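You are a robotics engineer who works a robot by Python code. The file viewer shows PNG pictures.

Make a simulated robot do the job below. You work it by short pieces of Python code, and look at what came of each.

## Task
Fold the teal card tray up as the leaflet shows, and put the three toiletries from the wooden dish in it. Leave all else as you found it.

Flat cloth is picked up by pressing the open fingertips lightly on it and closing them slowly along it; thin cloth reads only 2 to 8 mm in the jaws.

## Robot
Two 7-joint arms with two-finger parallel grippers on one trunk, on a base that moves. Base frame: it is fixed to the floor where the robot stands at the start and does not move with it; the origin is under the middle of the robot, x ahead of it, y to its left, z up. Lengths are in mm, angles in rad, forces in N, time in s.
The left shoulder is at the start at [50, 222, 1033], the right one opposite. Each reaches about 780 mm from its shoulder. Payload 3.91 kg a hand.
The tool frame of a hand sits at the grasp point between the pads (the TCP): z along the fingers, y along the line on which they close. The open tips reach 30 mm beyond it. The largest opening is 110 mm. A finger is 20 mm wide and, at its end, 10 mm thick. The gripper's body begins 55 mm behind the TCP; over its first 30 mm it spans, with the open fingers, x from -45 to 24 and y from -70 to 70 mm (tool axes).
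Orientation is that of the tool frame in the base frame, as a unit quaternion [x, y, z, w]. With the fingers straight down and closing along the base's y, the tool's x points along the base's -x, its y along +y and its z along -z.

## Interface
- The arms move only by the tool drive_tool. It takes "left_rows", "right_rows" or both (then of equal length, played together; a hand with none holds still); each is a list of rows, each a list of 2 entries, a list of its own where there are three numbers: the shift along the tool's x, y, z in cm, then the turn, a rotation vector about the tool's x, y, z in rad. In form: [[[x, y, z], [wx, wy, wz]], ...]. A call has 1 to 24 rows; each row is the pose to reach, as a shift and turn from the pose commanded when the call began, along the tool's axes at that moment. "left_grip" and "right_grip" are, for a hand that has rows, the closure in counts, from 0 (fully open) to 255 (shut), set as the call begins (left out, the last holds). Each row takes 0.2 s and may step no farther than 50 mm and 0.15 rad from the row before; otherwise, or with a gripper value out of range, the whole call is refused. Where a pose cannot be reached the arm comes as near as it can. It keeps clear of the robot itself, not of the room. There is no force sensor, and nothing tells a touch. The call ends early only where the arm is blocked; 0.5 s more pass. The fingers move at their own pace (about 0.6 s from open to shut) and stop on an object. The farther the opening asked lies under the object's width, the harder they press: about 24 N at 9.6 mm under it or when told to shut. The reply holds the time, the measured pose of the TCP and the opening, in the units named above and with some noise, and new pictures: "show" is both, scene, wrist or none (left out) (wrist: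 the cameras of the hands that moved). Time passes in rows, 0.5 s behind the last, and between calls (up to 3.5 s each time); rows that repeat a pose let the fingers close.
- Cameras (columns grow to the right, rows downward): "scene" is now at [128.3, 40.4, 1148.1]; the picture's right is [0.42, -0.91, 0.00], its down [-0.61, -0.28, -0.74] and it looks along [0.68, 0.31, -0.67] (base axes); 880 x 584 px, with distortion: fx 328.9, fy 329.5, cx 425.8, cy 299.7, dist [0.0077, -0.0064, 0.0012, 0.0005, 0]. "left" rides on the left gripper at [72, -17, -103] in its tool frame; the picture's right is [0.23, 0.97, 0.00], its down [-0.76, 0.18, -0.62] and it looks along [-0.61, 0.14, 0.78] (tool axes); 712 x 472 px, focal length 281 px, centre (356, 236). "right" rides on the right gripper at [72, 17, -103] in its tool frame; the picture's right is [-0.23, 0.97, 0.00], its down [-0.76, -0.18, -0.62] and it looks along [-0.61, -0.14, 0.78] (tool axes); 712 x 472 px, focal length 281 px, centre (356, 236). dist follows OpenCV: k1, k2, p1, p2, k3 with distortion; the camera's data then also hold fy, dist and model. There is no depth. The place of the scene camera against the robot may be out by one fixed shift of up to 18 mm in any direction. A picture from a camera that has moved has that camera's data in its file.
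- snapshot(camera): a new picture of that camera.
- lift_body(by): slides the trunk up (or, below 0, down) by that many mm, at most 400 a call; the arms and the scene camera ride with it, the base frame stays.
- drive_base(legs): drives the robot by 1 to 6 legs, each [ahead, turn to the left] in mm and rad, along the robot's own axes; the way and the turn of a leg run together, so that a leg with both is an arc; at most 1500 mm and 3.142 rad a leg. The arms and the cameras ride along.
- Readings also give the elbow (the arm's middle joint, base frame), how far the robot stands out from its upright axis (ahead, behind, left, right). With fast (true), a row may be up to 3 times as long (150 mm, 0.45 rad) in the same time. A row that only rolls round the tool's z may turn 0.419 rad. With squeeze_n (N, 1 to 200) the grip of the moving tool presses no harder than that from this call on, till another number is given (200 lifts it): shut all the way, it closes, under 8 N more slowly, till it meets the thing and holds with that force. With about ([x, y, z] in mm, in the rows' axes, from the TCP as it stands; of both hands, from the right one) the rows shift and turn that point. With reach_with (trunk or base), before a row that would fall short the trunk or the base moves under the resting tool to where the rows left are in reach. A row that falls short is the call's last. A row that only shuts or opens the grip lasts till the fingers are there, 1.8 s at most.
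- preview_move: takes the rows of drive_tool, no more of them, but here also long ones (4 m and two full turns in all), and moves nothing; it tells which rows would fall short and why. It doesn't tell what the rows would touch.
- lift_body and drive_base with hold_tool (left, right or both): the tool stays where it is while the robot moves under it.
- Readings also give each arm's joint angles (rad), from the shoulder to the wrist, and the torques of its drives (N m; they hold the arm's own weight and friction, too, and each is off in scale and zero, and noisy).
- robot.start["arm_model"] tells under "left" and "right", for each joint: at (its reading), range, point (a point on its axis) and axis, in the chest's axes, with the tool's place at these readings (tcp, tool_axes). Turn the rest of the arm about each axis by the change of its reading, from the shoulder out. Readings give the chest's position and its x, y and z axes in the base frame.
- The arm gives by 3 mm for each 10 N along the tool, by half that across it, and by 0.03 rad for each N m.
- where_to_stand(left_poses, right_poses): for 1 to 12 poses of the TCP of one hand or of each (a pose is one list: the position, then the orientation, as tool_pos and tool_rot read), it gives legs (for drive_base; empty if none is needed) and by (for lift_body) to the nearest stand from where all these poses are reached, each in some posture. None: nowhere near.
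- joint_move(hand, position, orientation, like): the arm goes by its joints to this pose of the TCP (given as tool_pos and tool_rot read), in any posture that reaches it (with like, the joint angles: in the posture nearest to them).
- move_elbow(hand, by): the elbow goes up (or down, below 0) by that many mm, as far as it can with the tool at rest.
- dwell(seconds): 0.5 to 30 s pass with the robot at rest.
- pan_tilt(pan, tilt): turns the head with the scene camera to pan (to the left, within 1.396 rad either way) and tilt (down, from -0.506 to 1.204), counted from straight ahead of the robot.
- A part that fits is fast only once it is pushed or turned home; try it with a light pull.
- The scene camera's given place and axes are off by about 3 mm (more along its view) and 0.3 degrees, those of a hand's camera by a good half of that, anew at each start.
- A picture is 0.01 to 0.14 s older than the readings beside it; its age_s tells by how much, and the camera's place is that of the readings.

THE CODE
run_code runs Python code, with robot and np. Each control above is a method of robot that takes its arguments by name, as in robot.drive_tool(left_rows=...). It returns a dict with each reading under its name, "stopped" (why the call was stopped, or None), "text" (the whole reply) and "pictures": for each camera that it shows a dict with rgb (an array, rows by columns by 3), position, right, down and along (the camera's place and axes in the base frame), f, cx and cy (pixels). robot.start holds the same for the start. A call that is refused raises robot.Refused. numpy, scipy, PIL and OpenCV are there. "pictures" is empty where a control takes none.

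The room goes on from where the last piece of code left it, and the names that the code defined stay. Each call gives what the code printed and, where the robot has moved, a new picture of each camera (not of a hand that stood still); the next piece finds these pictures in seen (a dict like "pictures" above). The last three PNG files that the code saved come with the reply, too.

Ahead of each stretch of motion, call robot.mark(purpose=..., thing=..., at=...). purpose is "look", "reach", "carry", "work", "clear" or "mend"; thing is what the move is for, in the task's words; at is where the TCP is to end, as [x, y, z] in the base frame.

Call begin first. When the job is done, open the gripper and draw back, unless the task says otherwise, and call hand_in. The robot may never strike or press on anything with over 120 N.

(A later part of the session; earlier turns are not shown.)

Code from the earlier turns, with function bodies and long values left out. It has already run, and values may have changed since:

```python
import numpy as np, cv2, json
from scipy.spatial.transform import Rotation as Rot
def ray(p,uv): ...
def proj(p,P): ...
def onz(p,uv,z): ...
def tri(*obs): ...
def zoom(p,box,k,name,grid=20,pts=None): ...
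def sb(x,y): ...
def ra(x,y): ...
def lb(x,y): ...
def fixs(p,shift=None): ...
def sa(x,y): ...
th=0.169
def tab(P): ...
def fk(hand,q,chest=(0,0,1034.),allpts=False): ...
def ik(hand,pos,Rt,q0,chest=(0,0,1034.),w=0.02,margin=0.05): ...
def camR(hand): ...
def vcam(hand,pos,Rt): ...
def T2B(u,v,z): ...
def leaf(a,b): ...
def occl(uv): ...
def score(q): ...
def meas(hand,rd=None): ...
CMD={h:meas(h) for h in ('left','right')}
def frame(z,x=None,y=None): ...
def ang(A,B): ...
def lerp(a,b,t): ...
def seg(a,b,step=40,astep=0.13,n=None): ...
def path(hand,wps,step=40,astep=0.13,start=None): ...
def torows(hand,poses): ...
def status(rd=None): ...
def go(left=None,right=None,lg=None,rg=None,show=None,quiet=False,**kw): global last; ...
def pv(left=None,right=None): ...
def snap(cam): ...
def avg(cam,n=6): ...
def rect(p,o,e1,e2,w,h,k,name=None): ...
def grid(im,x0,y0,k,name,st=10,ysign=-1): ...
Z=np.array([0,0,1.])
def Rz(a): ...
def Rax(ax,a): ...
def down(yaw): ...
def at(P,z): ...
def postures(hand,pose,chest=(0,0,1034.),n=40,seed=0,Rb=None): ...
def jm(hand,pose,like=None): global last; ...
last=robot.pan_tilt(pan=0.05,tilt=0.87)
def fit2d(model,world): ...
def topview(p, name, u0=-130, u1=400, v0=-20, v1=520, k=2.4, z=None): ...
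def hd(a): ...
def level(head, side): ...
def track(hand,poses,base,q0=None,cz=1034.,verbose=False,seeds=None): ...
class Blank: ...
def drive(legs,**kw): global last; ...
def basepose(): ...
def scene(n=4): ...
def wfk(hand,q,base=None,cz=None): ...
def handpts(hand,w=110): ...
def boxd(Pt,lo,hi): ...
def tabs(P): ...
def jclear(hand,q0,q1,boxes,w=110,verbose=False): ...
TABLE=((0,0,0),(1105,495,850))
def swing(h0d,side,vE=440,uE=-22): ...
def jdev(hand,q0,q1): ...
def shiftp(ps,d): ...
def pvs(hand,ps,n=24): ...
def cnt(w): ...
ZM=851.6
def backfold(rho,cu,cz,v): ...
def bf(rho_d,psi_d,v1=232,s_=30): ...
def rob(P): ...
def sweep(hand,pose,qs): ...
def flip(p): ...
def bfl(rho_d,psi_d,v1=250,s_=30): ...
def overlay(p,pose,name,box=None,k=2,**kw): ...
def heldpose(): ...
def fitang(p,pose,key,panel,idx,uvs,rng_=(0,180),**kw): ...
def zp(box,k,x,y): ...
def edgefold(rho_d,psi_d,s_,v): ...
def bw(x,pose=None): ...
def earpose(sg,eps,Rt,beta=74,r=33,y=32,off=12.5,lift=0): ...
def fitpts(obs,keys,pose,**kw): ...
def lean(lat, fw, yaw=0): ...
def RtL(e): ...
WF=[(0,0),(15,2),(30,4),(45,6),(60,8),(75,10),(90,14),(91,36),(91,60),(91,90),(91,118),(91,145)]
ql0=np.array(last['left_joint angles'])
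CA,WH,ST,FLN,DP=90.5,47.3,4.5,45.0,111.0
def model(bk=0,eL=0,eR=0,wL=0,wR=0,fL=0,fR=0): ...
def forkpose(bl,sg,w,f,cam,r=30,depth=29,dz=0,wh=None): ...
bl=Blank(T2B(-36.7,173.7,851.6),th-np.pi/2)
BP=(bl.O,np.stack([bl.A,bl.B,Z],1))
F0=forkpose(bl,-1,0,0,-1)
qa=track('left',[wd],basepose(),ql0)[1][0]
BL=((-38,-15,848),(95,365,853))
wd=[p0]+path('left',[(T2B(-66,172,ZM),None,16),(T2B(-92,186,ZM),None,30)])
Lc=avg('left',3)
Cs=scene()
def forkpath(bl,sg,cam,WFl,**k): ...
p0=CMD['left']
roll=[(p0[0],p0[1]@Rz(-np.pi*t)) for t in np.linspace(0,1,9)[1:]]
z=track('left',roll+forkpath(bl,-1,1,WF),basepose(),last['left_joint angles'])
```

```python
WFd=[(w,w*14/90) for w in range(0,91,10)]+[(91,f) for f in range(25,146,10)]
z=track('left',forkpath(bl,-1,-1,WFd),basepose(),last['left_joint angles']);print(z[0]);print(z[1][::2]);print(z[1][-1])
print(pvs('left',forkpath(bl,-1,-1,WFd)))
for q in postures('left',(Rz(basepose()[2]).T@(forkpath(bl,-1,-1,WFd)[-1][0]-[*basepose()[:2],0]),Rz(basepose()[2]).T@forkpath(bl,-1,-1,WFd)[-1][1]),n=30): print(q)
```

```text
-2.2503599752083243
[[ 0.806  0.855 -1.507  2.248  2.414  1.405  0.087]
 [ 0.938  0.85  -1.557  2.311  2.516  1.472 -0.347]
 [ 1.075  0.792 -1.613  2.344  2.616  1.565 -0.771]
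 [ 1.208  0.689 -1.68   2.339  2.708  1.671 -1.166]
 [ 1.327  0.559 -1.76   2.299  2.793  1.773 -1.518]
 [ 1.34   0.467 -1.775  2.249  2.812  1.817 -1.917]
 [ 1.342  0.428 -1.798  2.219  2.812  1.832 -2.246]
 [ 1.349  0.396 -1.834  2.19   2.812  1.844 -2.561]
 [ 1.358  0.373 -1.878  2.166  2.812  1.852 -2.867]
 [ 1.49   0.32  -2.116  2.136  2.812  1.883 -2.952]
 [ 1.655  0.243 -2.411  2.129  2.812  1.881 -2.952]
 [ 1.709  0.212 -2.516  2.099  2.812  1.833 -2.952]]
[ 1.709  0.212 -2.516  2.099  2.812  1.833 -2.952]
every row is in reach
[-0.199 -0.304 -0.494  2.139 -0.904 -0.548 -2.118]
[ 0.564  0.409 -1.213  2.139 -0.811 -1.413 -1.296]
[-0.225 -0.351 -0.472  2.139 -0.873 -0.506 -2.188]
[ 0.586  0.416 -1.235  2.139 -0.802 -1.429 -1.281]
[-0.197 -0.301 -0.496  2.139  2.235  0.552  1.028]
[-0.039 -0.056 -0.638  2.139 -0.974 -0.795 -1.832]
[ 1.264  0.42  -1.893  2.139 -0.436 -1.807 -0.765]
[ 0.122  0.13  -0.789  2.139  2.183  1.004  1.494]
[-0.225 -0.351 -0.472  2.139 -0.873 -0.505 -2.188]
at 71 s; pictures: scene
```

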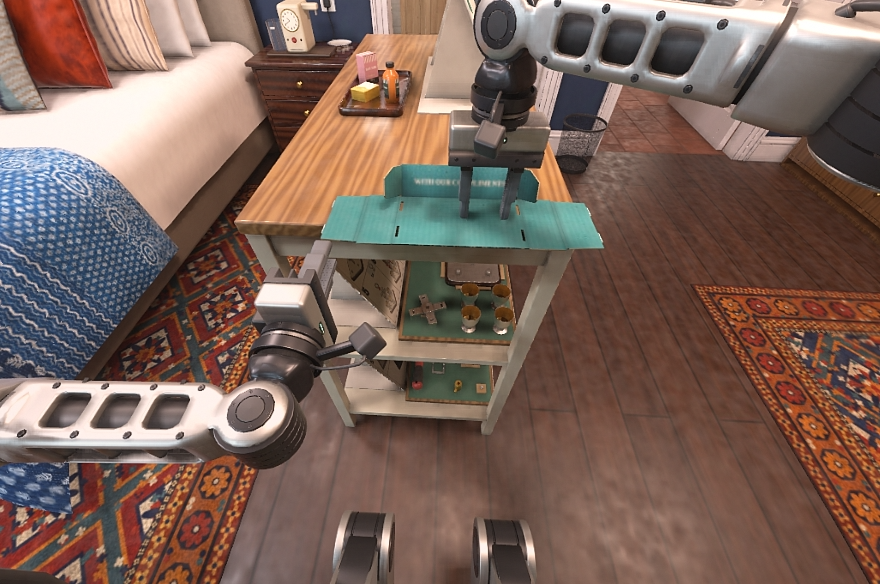

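```python
def torows(hand,poses):
    p0,R0=CMD[hand];rows=[];prev=np.zeros(3)
    for p,Rr in poses:
        w=Rot.from_matrix(R0.T@Rr).as_rotvec();n=np.linalg.norm(w)
        if n>1e-6:
            alt=w/n*(n-2*np.pi)
            if np.linalg.norm(alt-prev)<np.linalg.norm(w-prev): w=alt
        prev=w;rows.append([(R0.T@(p-p0)/10).round(4).tolist(),w.round(5).tolist()])
    return rows
print('as is, unwrapped:',pvs('left',forkpath(bl,-1,-1,WFd)))
F0=forkpose(bl,-1,0,0,1)
ins=path('left',[(F0[0],F0[1],17)],start=roll[-1])
go(left=roll+ins,lg=cnt(16))
print(pvs('left',forkpath(bl,-1,1,WFd)))
Lc=avg('left',3)
overlay(Lc,BP,'a.png',(250,0,500,300),4,bk=67,eL=70,eR=70)
```

```text
as is, unwrapped: left hand would fall short: row 19, 20, 21, 22, 23 (row 19: joint 5, 7 at its end ; short by 1.0 mm and 0.087 rad
left pos [265.2 218.3 852.6] err [0.6 0.6 1. ] aerr [0.002 0.    0.001] w 16.3 q [0.145, 0.62, -0.756, 2.248, 2.328, 1.004, 2.803] elb [-124.9, 381.9, 787.6] tq [5.4, 3.87, 2.6, 3.99, -0.94, -0.31, -0.03]
right pos [369.   25.9 882.1] err [ 0.5 -0.6  4.6] aerr [-0.001 -0.006  0.005] w 46.7 q [1.689, 0.257, -1.639, 1.222, 1.689, -1.573, 0.963] elb [227.0, -231.3, 1068.8] tq [11.54, 1.01, 4.0, -0.58, 0.0, -0.08, 0.09]
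t 73.8 stopped None chest [-156.9, -13.6, 1035.1]
every row is in reach
at 74 s; pictures: scene, left, a.png
```

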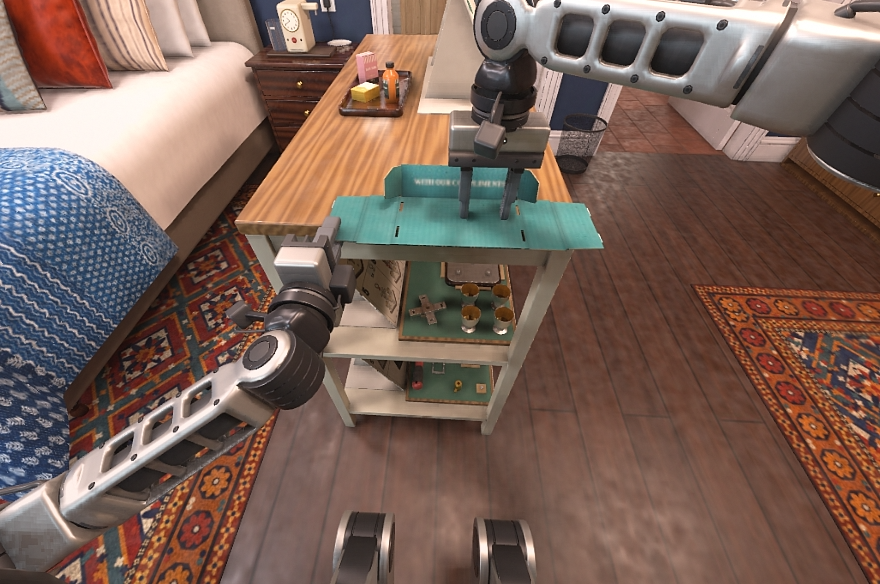

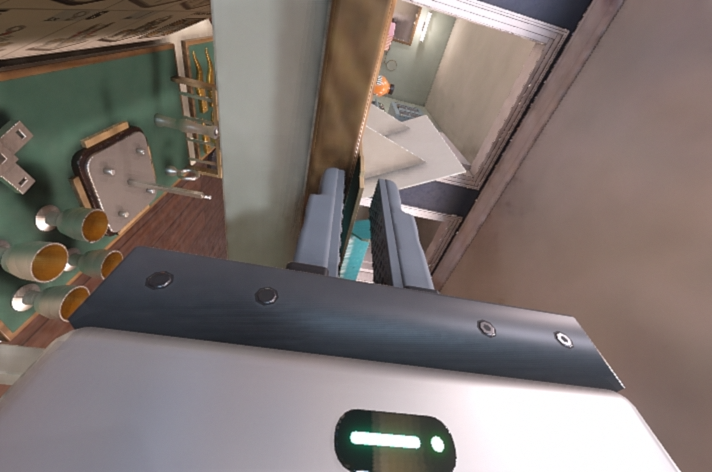

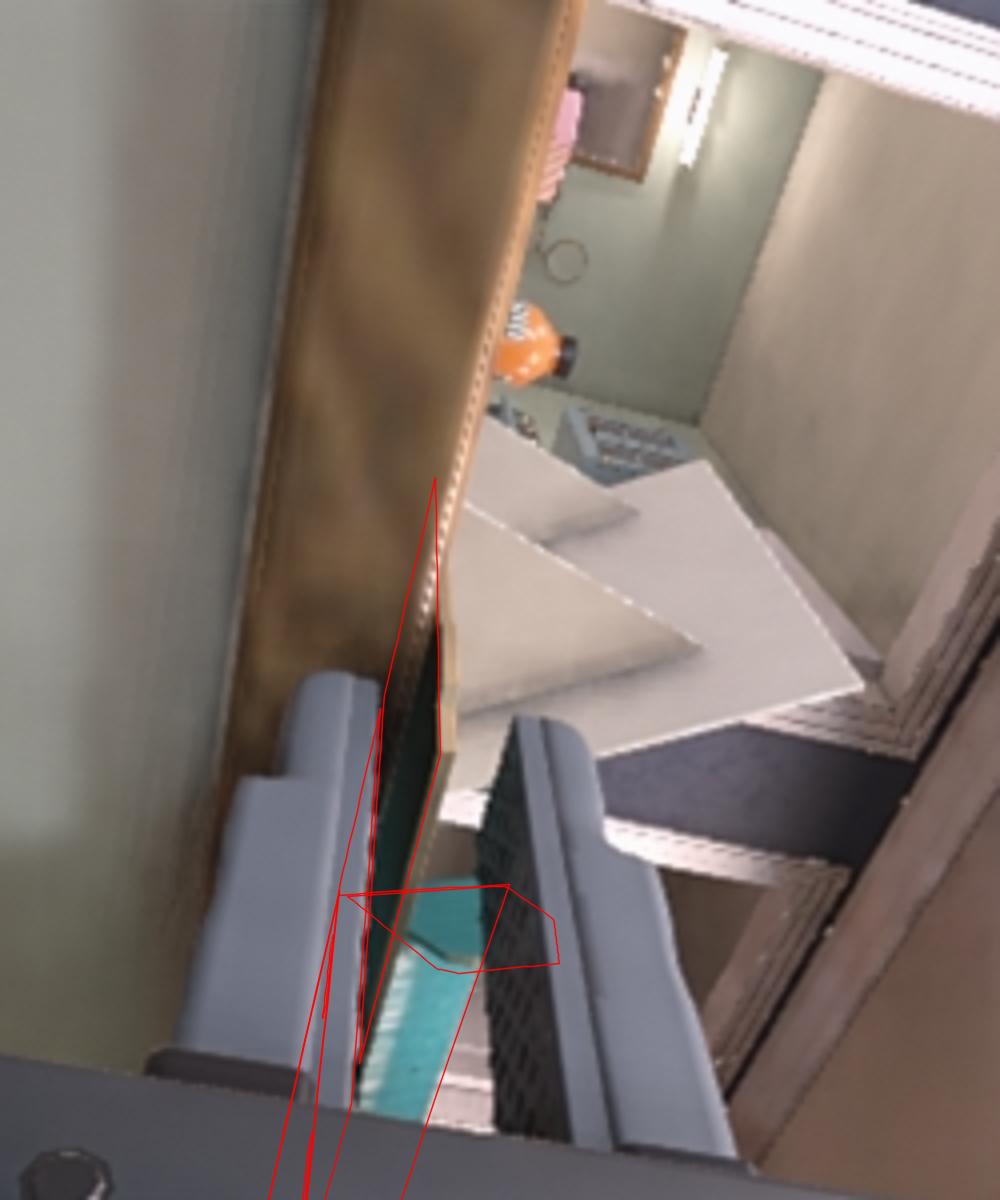

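```python
up1=[(w,w*14/90) for w in np.linspace(0,90,15)[1:]]
P1=forkpath(bl,-1,1,up1,r=30.3,wh=WH-0.3)
robot.mark(purpose="work",thing="teal card tray: fold the left end wall up",at=P1[-1][0].tolist())
go(left=[CMD['left']],lg=255,squeeze_n=10,quiet=True);print(last['left_gripper_width'])
go(left=P1)
Lc=avg('left',3);Cs=scene();Rc=avg('right',3)
kw=dict(bk=67,eL=90,eR=70,wL=90,fL=14)
overlay(Lc,BP,'a.png',(150,0,560,300),3,**kw)
overlay(Cs,BP,'b.png',(300,100,620,290),4,**kw)
overlay(Rc,BP,'c.png',(400,0,712,320),3,**kw)
```

```text
1.8
left pos [279.7 128.4 930.3] err [-0.  -0.9 -2.2] aerr [0.002 0.002 0.004] w 1.5 q [0.787, 0.469, -1.257, 2.265, 2.534, 1.571, 0.979] elb [28.9, 366.1, 846.2] tq [8.31, 0.06, 4.33, 2.37, -1.45, -0.6, 0.0]
right pos [369.1  25.7 882.1] err [ 0.6 -0.8  4.6] aerr [-0.001 -0.006  0.003] w 46.7 q [1.689, 0.257, -1.637, 1.222, 1.689, -1.573, 0.965] elb [227.0, -231.3, 1068.8] tq [11.62, 1.07, 3.55, -0.24, 0.1, -0.09, 0.1]
t 78.1 stopped None chest [-157.0, -13.6, 1034.6]
at 78 s; pictures: scene, left, a.png, b.png, c.png
```

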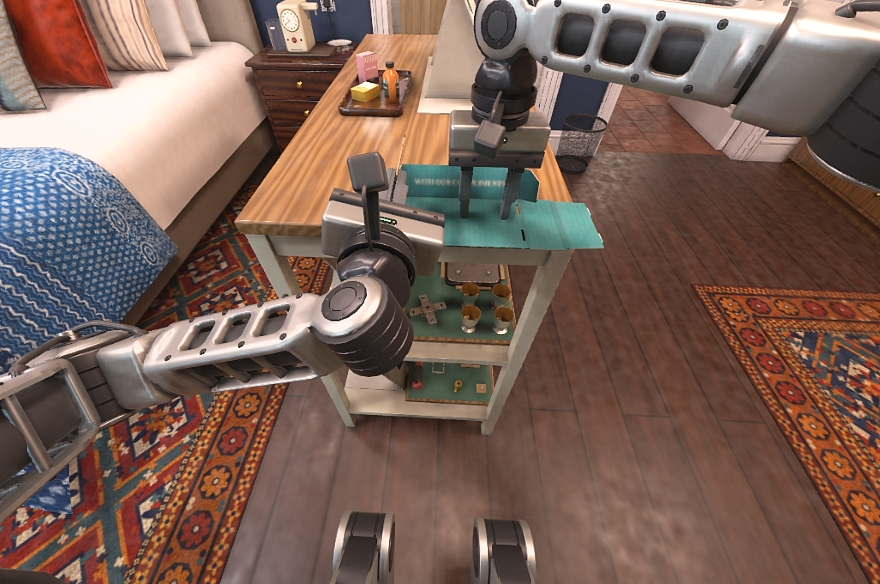

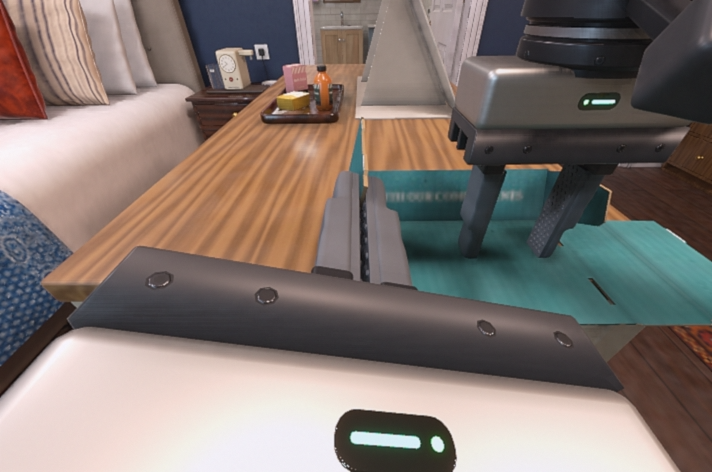

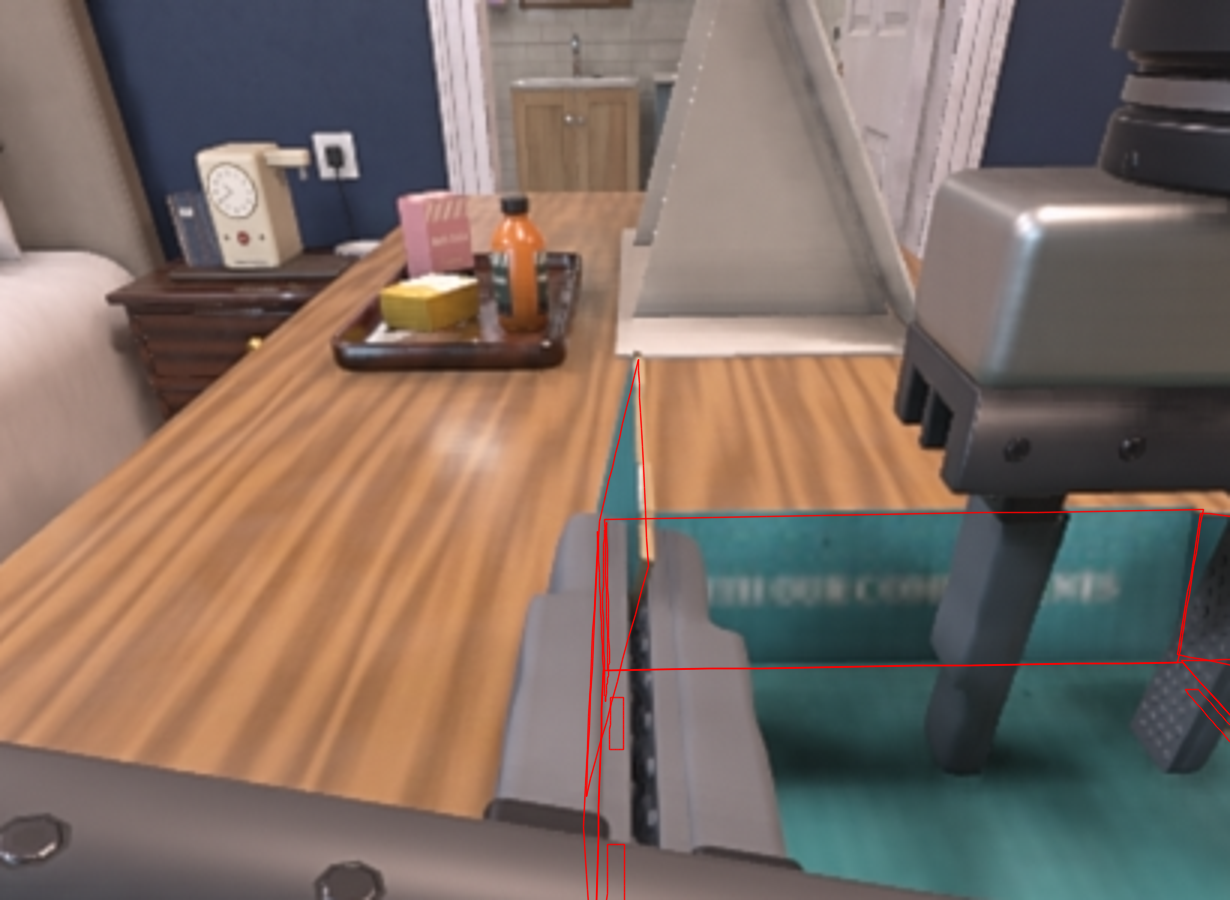

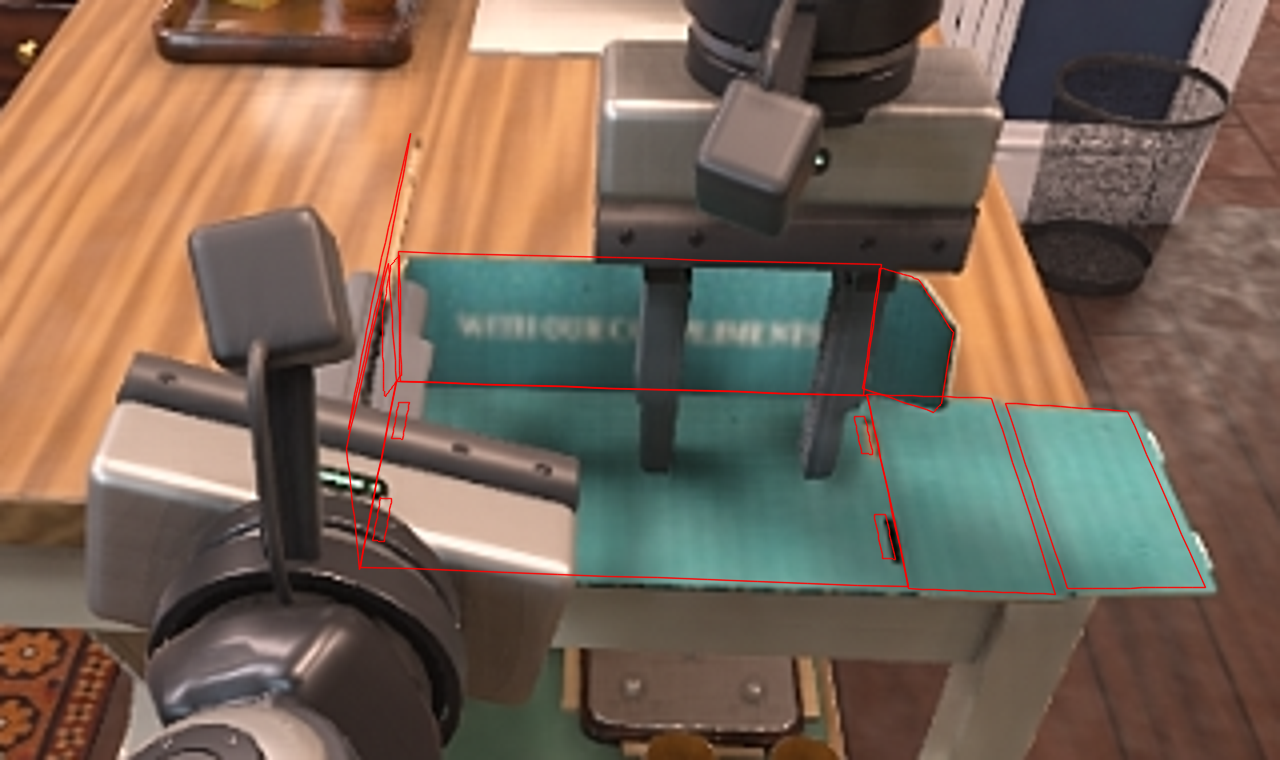

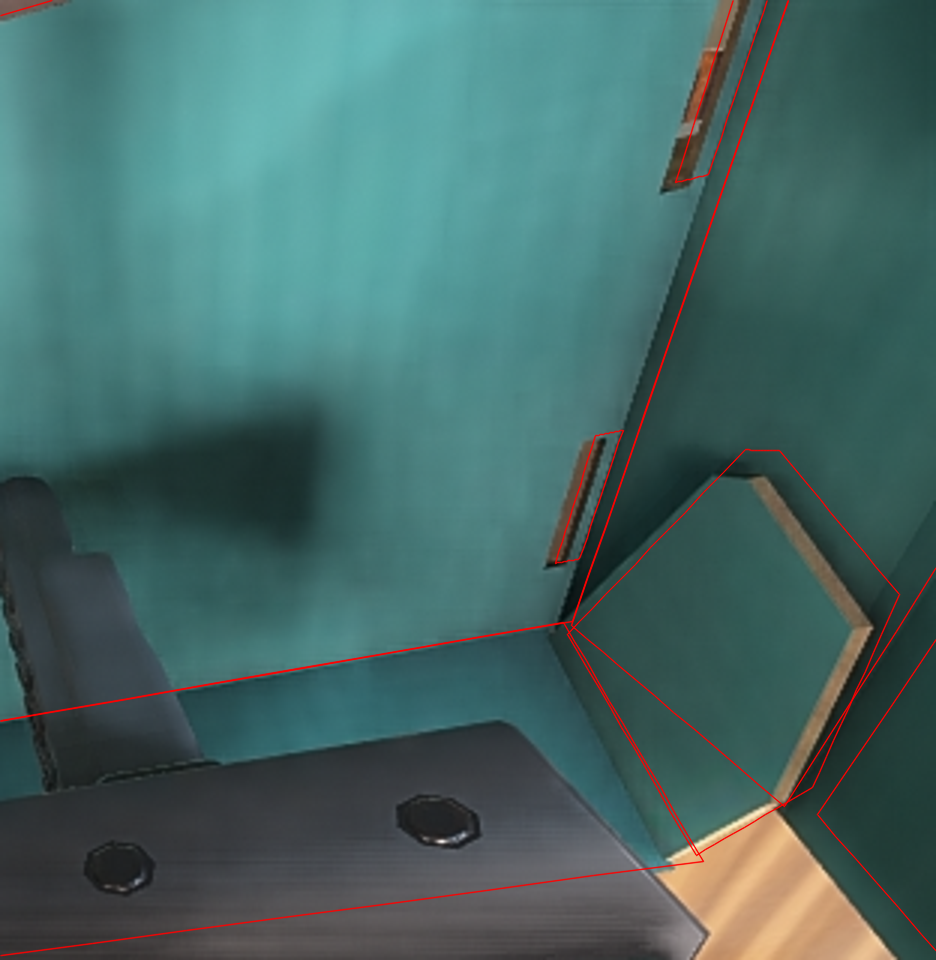

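```python
dn=forkpath(bl,-1,1,[(w,w*14/90-(90-w)*0.02) for w in (83,76,69,62,55,49)],r=30.3,wh=WH-0.3)
RB=down(th+np.pi/2)
def hp(a,b,z): P=bl.P(a,b);P[2]=z;return P
hold=[CMD['right']]*5
pr=path('right',[(hp(32,70,895),None,18),(hp(26,80,945),down(th+0.75),30,0.14),(hp(20,121,945),RB,30,0.14),(hp(20,121,888),RB,20)])
print(len(pr),pvs('right',pr))
robot.mark(purpose="reach",thing="teal card tray: hold the back wall upright",at=hp(20,111,880).tolist())
go(left=dn,quiet=True)
go(right=pr,rg=cnt(34))
Lc=avg('left',3);Cs=scene();Rc=avg('right',3)
kw=dict(bk=65,eL=72,eR=70,wL=49,fL=7)
overlay(Cs,BP,'b.png',(300,100,620,290),4,**kw)
overlay(Rc,BP,'c.png',(0,0,712,300),2,**kw)
```

```text
16 every row is in reach
left pos [271.1 186.6 914.8] err [ 1.2 -0.4 -0.9] aerr [ 0.001 -0.002 -0.003] w 1.5 q [0.501, 0.628, -1.0, 2.342, 2.496, 1.319, 1.775] elb [-45.9, 393.9, 821.7] tq [7.29, 1.46, 3.49, 2.95, -1.04, -0.33, -0.08]
right pos [416.4  47.8 887.6] err [-0.8 -0.9 -0.4] aerr [ 0.001  0.007 -0.002] w 34.6 q [1.644, 0.049, -1.559, 0.784, 1.618, -1.635, -0.827] elb [221.0, -166.8, 1059.9] tq [15.47, 0.37, 4.45, -0.39, -0.1, 0.03, 0.12]
t 83.6 stopped None chest [-155.5, -12.4, 1035.5]
at 84 s; pictures: scene, right, left, b.png, c.png
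```

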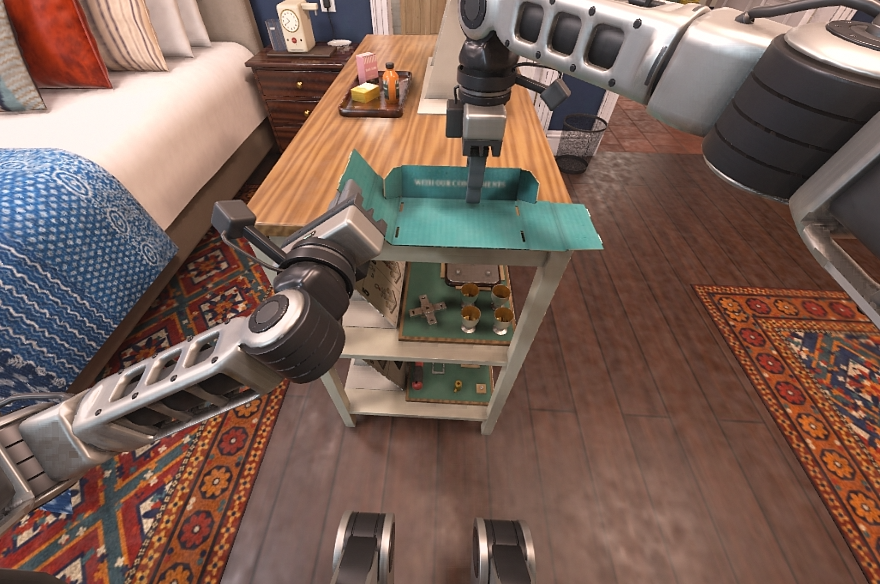

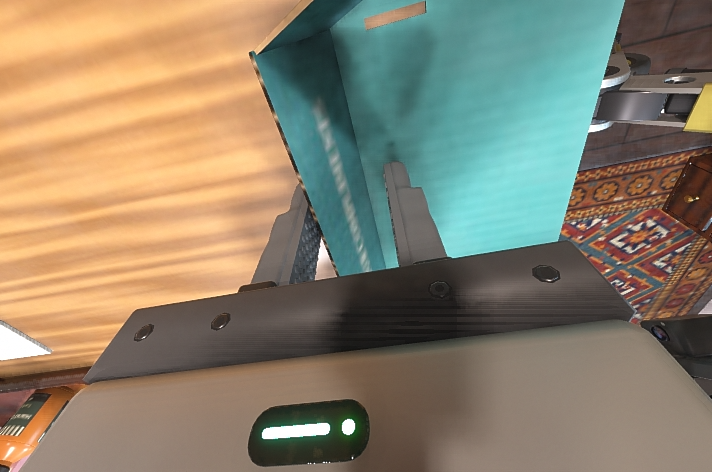

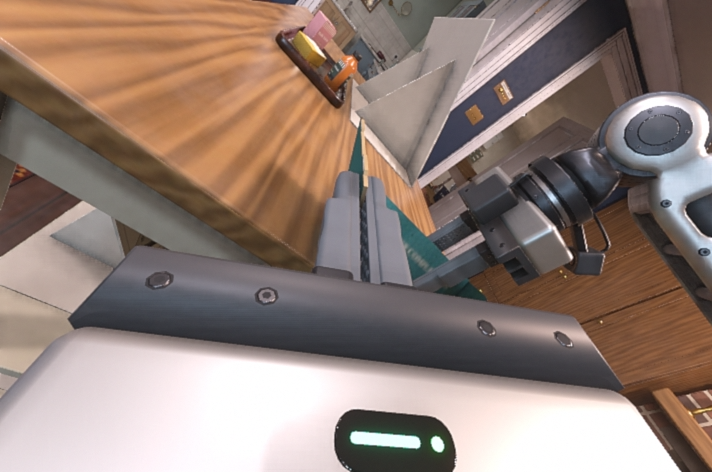

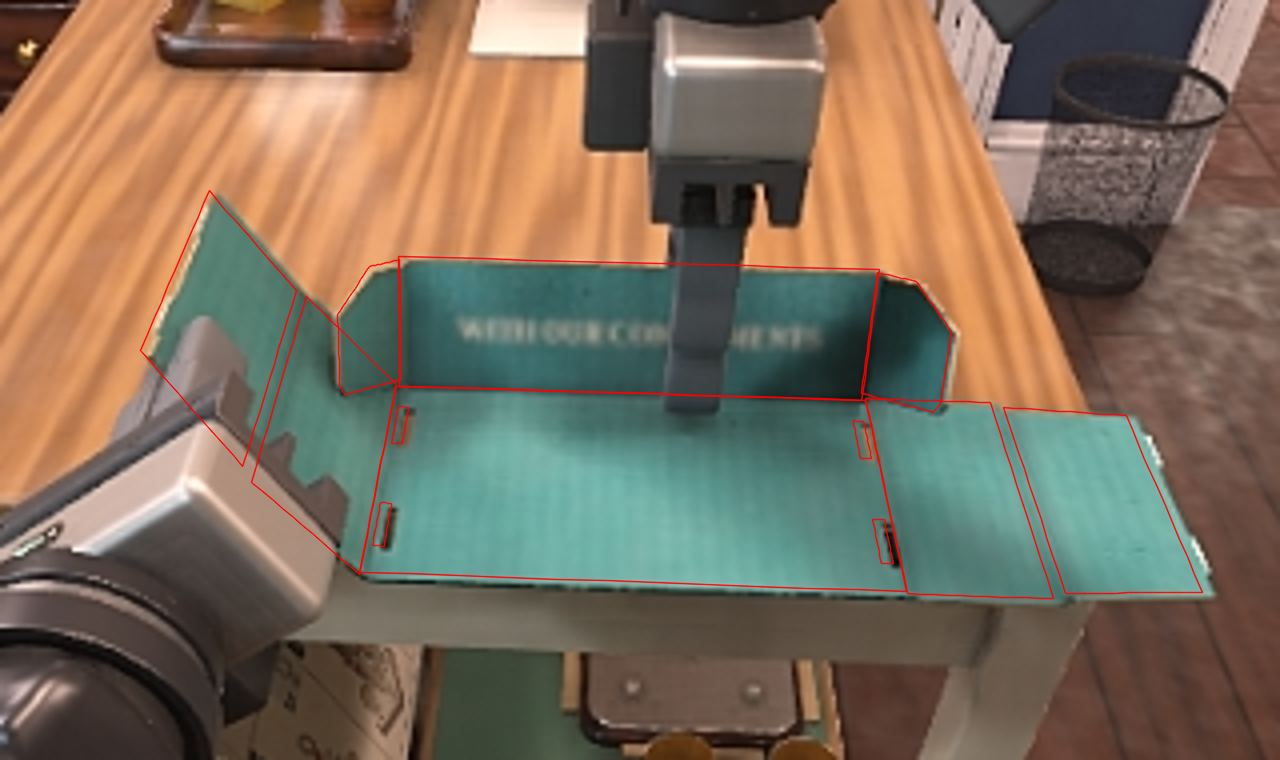

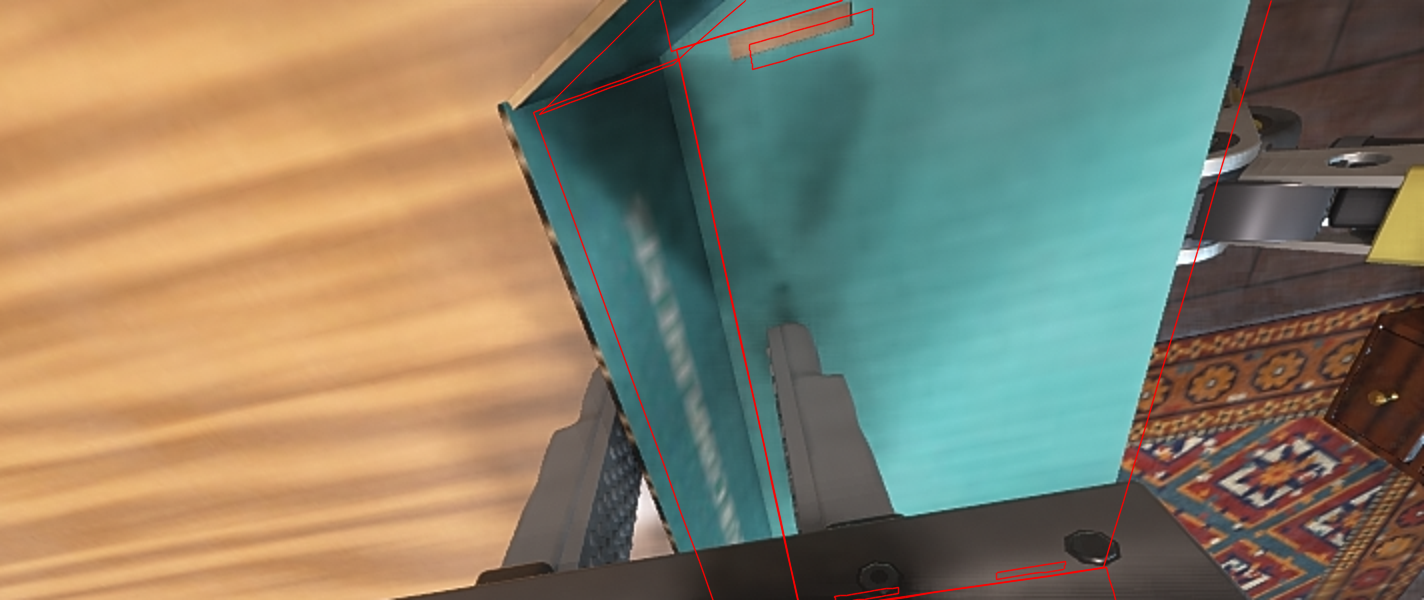

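```python
robot.mark(purpose="work",thing="teal card tray: hold the back wall upright",at=hp(20,112.8,878).tolist())
go(right=[(hp(20,117,886),RB),(hp(20,113.3,885),RB),(hp(20,113.3,884.5),RB),(hp(20,113.3,884),RB),(hp(20,113.3,881),RB),(hp(20,113.3,878.3),RB)],rg=255,squeeze_n=200)
up2=[(w,w*14/90) for w in np.linspace(49,90,8)[1:]]+[(90,f) for f in (22,30,38,46)]
P2=forkpath(bl,-1,1,up2,r=30.3,wh=WH-0.3)
robot.mark(purpose="work",thing="teal card tray: roll the left flap over the ear",at=P2[-1][0].tolist())
go(left=P2,squeeze_n=10)
Lc=avg('left',3);Cs=scene();Rc=avg('right',3)
kw=dict(bk=90,eL=90,eR=70,wL=90,fL=46)
overlay(Lc,BP,'a.png',(150,0,560,300),3,**kw)
overlay(Cs,BP,'b.png',(300,100,620,290),4,**kw)
overlay(Rc,BP,'c.png',(0,0,712,300),2,**kw)
```

```text
left pos [270.8 186.2 914.6] err [ 0.9 -0.8 -1.1] aerr [ 0.     0.002 -0.004] w 1.5 q [0.501, 0.628, -0.998, 2.34, 2.503, 1.319, 1.773] elb [-44.5, 398.0, 822.4] tq [7.84, 1.56, 4.02, 3.17, -1.65, -0.32, -0.02]
right pos [409.1  46.9 886.7] err [-0.6 -0.5  8.4] aerr [ 0.    -0.003 -0.   ] w 1.1 q [1.641, 0.08, -1.555, 0.855, 1.609, -1.632, -0.787] elb [229.3, -173.1, 1056.4] tq [7.86, -0.98, 2.33, -0.28, 0.07, 0.58, 0.17]
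t 84.9 stopped None chest [-156.9, -13.8, 1036.5]
left pos [282.4 114.9 925.3] err [0.  1.  1.5] aerr [ 0.004  0.003 -0.   ] w 1.5 q [0.906, 0.449, -1.396, 2.224, 2.564, 1.644, 0.525] elb [49.2, 363.8, 868.1] tq [8.46, -1.67, 4.47, 2.58, -1.53, -0.19, -0.09]
right pos [408.6  47.3 886.7] err [-1.1 -0.1  8.4] aerr [-0.001 -0.002  0.002] w 1.1 q [1.66, 0.079, -1.592, 0.853, 1.648, -1.618, -0.792] elb [226.8, -176.9, 1061.0] tq [8.33, 0.01, 1.92, 0.09, 0.06, 0.71, 0.29]
t 87.6 stopped None chest [-156.8, -13.8, 1034.2]
at 88 s; pictures: scene, right, left, a.png, b.png, c.png
```

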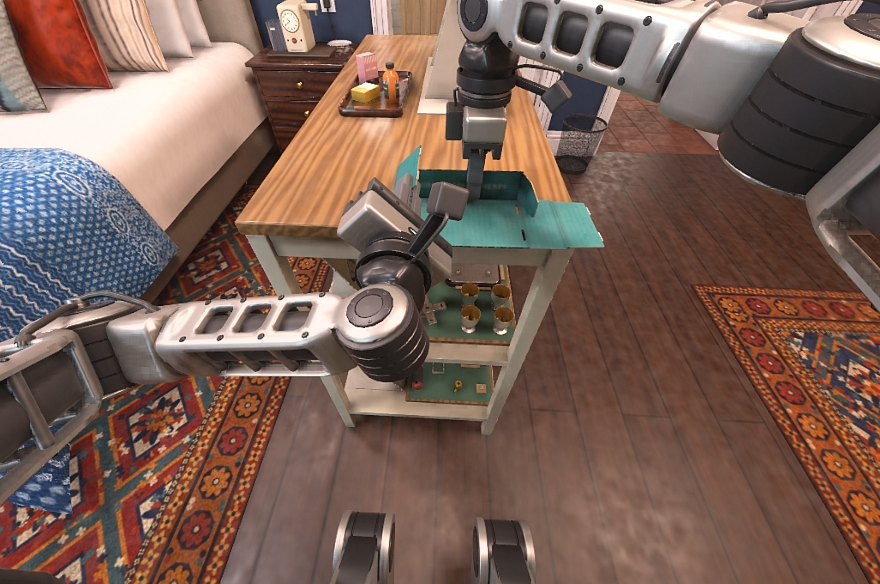

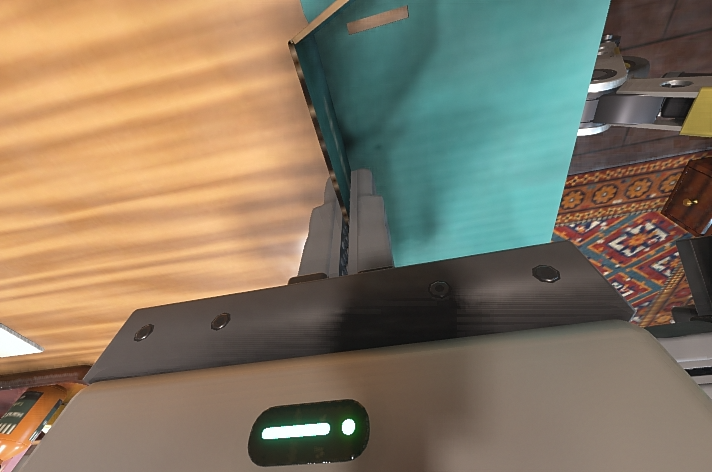

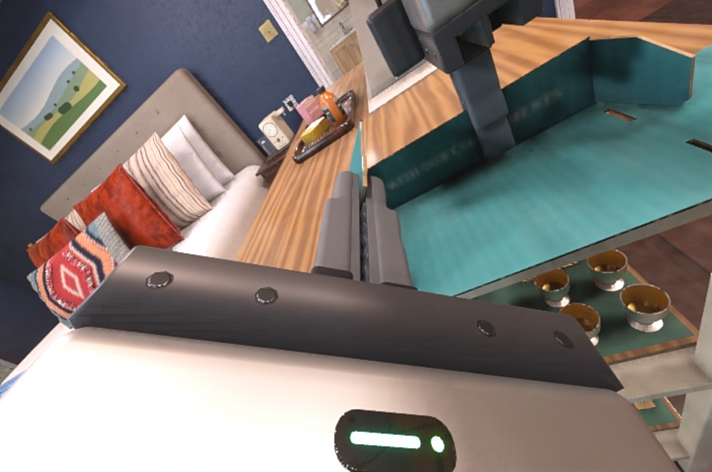

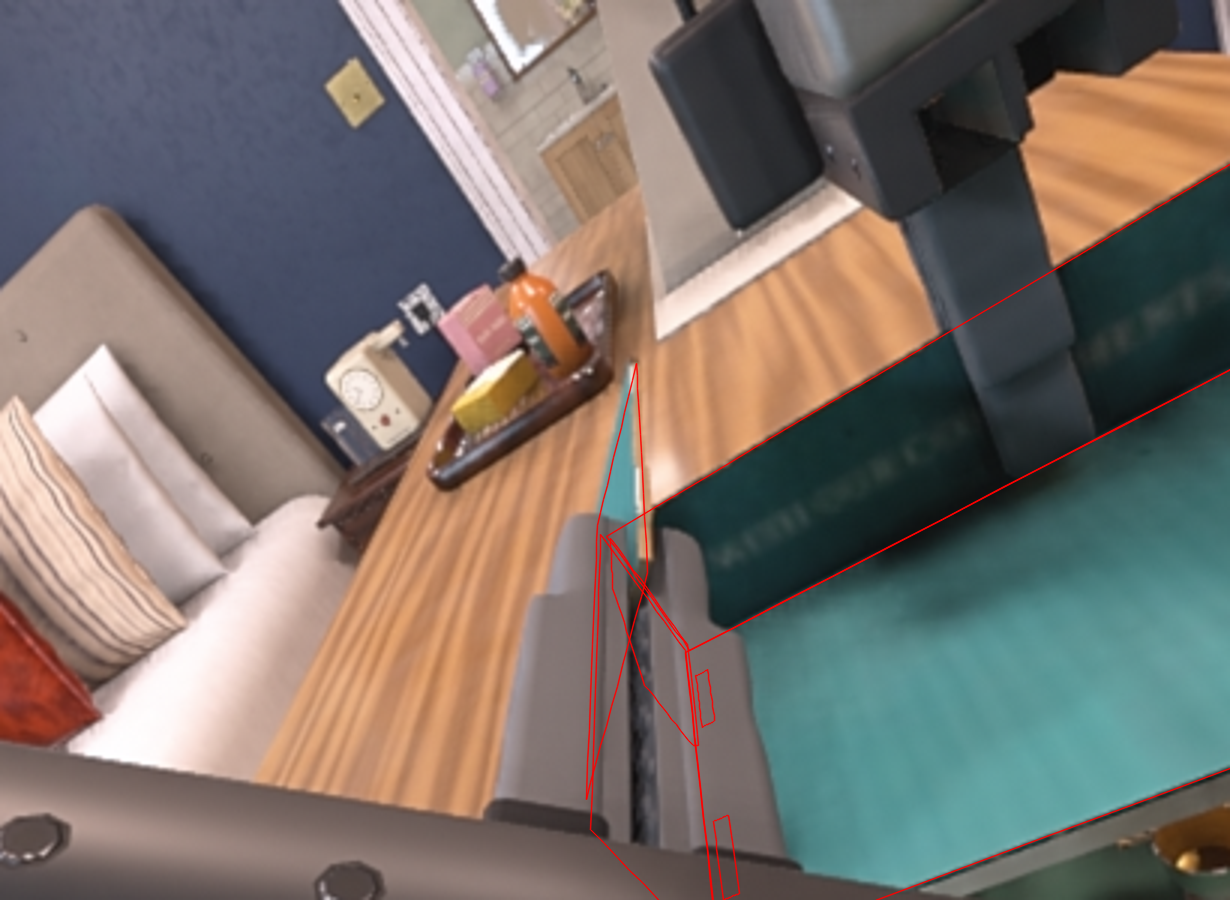

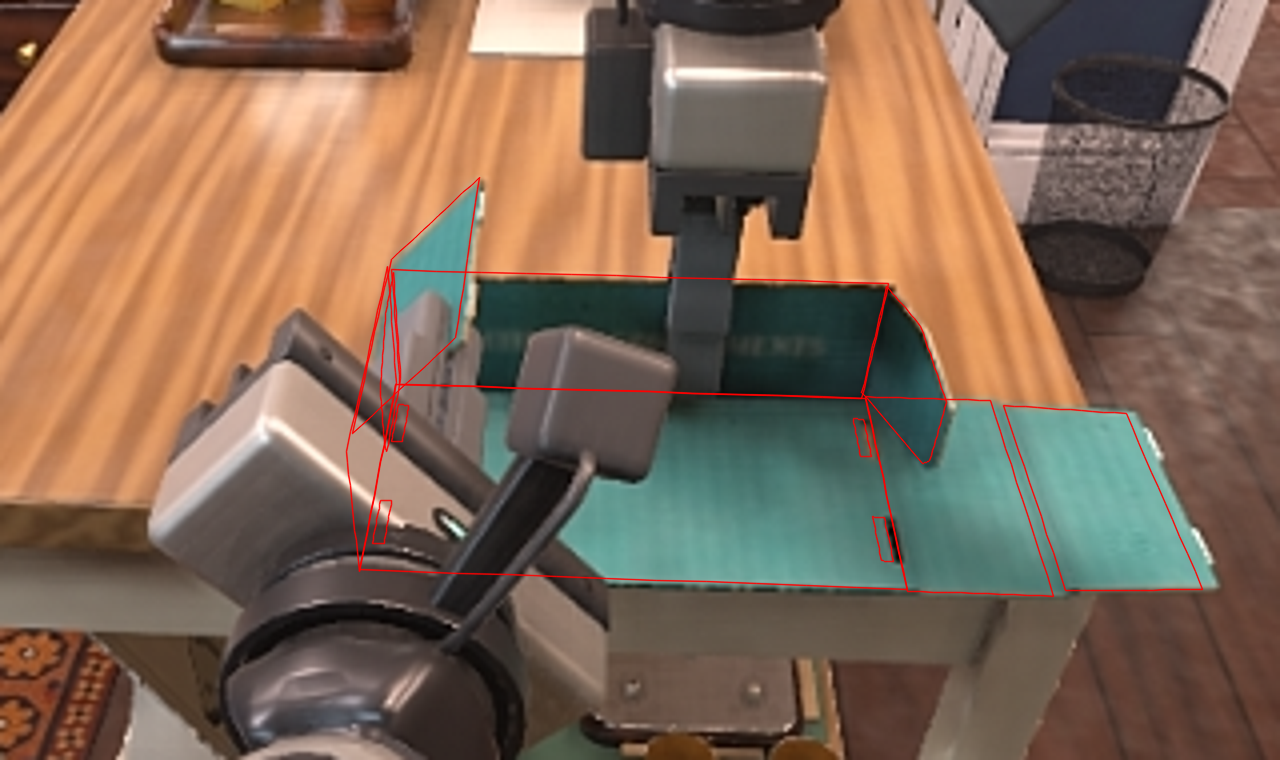

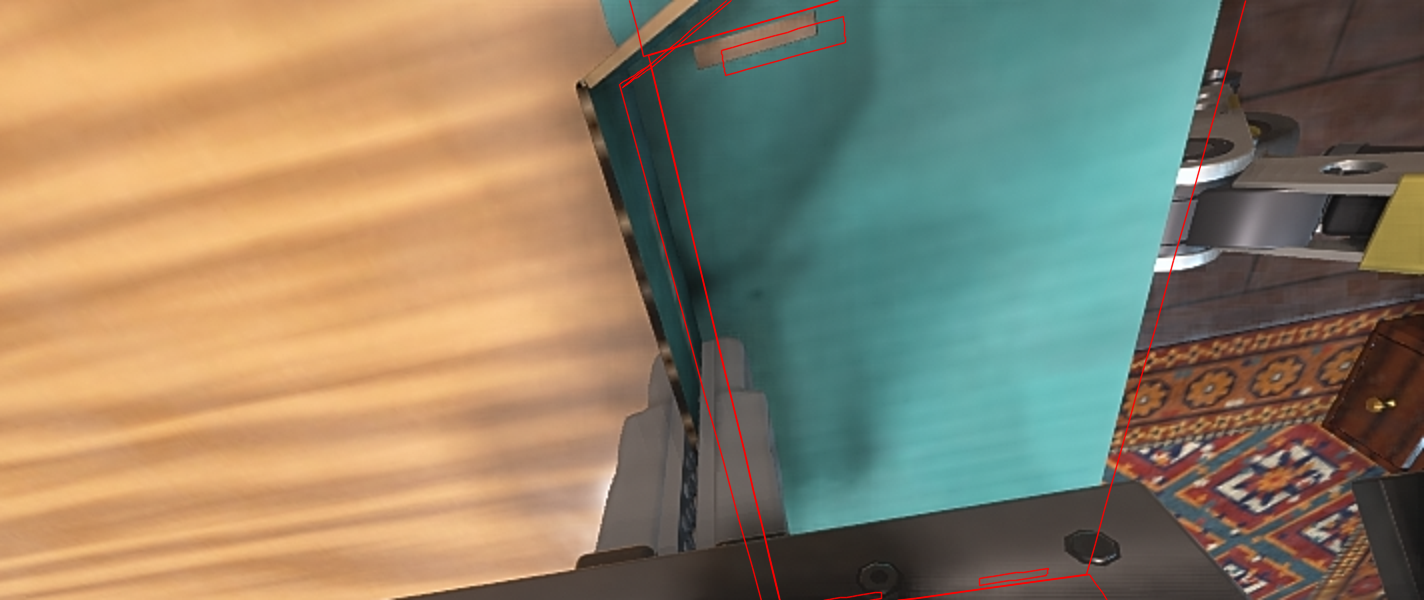

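```python
P3=forkpath(bl,-1,1,[(90,f) for f in np.linspace(46,146,14)[1:]],r=30.3,wh=WH-0.2)
go(right=[(hp(20,113.0,882.5),RB)],quiet=True,squeeze_n=200) if False else None
go(left=P3,right=[(hp(20,113.0,882.5),RB)])
Lc=avg('left',3);Cs=scene();Rc=avg('right',3)
kw=dict(bk=90,eL=90,eR=70,wL=90,fL=146)
overlay(Lc,BP,'a.png',(150,0,560,300),3,**kw)
overlay(Cs,BP,'b.png',(300,100,620,290),4,**kw)
zoom(Lc,(220,40,460,280),4.5,'c.png')
```

```text
left pos [282.8 116.5 876.8] err [0.8 0.3 1.9] aerr [ 0.003 -0.     0.003] w 1.5 q [0.96, 0.473, -1.597, 2.14, 2.515, 1.658, -1.018] elb [53.7, 368.6, 878.7] tq [7.48, -1.01, 3.56, 1.94, -0.17, -0.37, -0.08]
right pos [409.3  47.4 886.7] err [-0.1  0.1  4.2] aerr [ 0.    -0.003  0.002] w 1.1 q [1.66, 0.077, -1.59, 0.848, 1.646, -1.62, -0.794] elb [227.2, -174.3, 1060.2] tq [12.51, -0.08, 3.23, -0.51, 0.2, 0.12, 0.22]
t 90.6 stopped None chest [-156.9, -13.6, 1033.8]
at 91 s; pictures: scene, left, a.png, b.png, c.png
```

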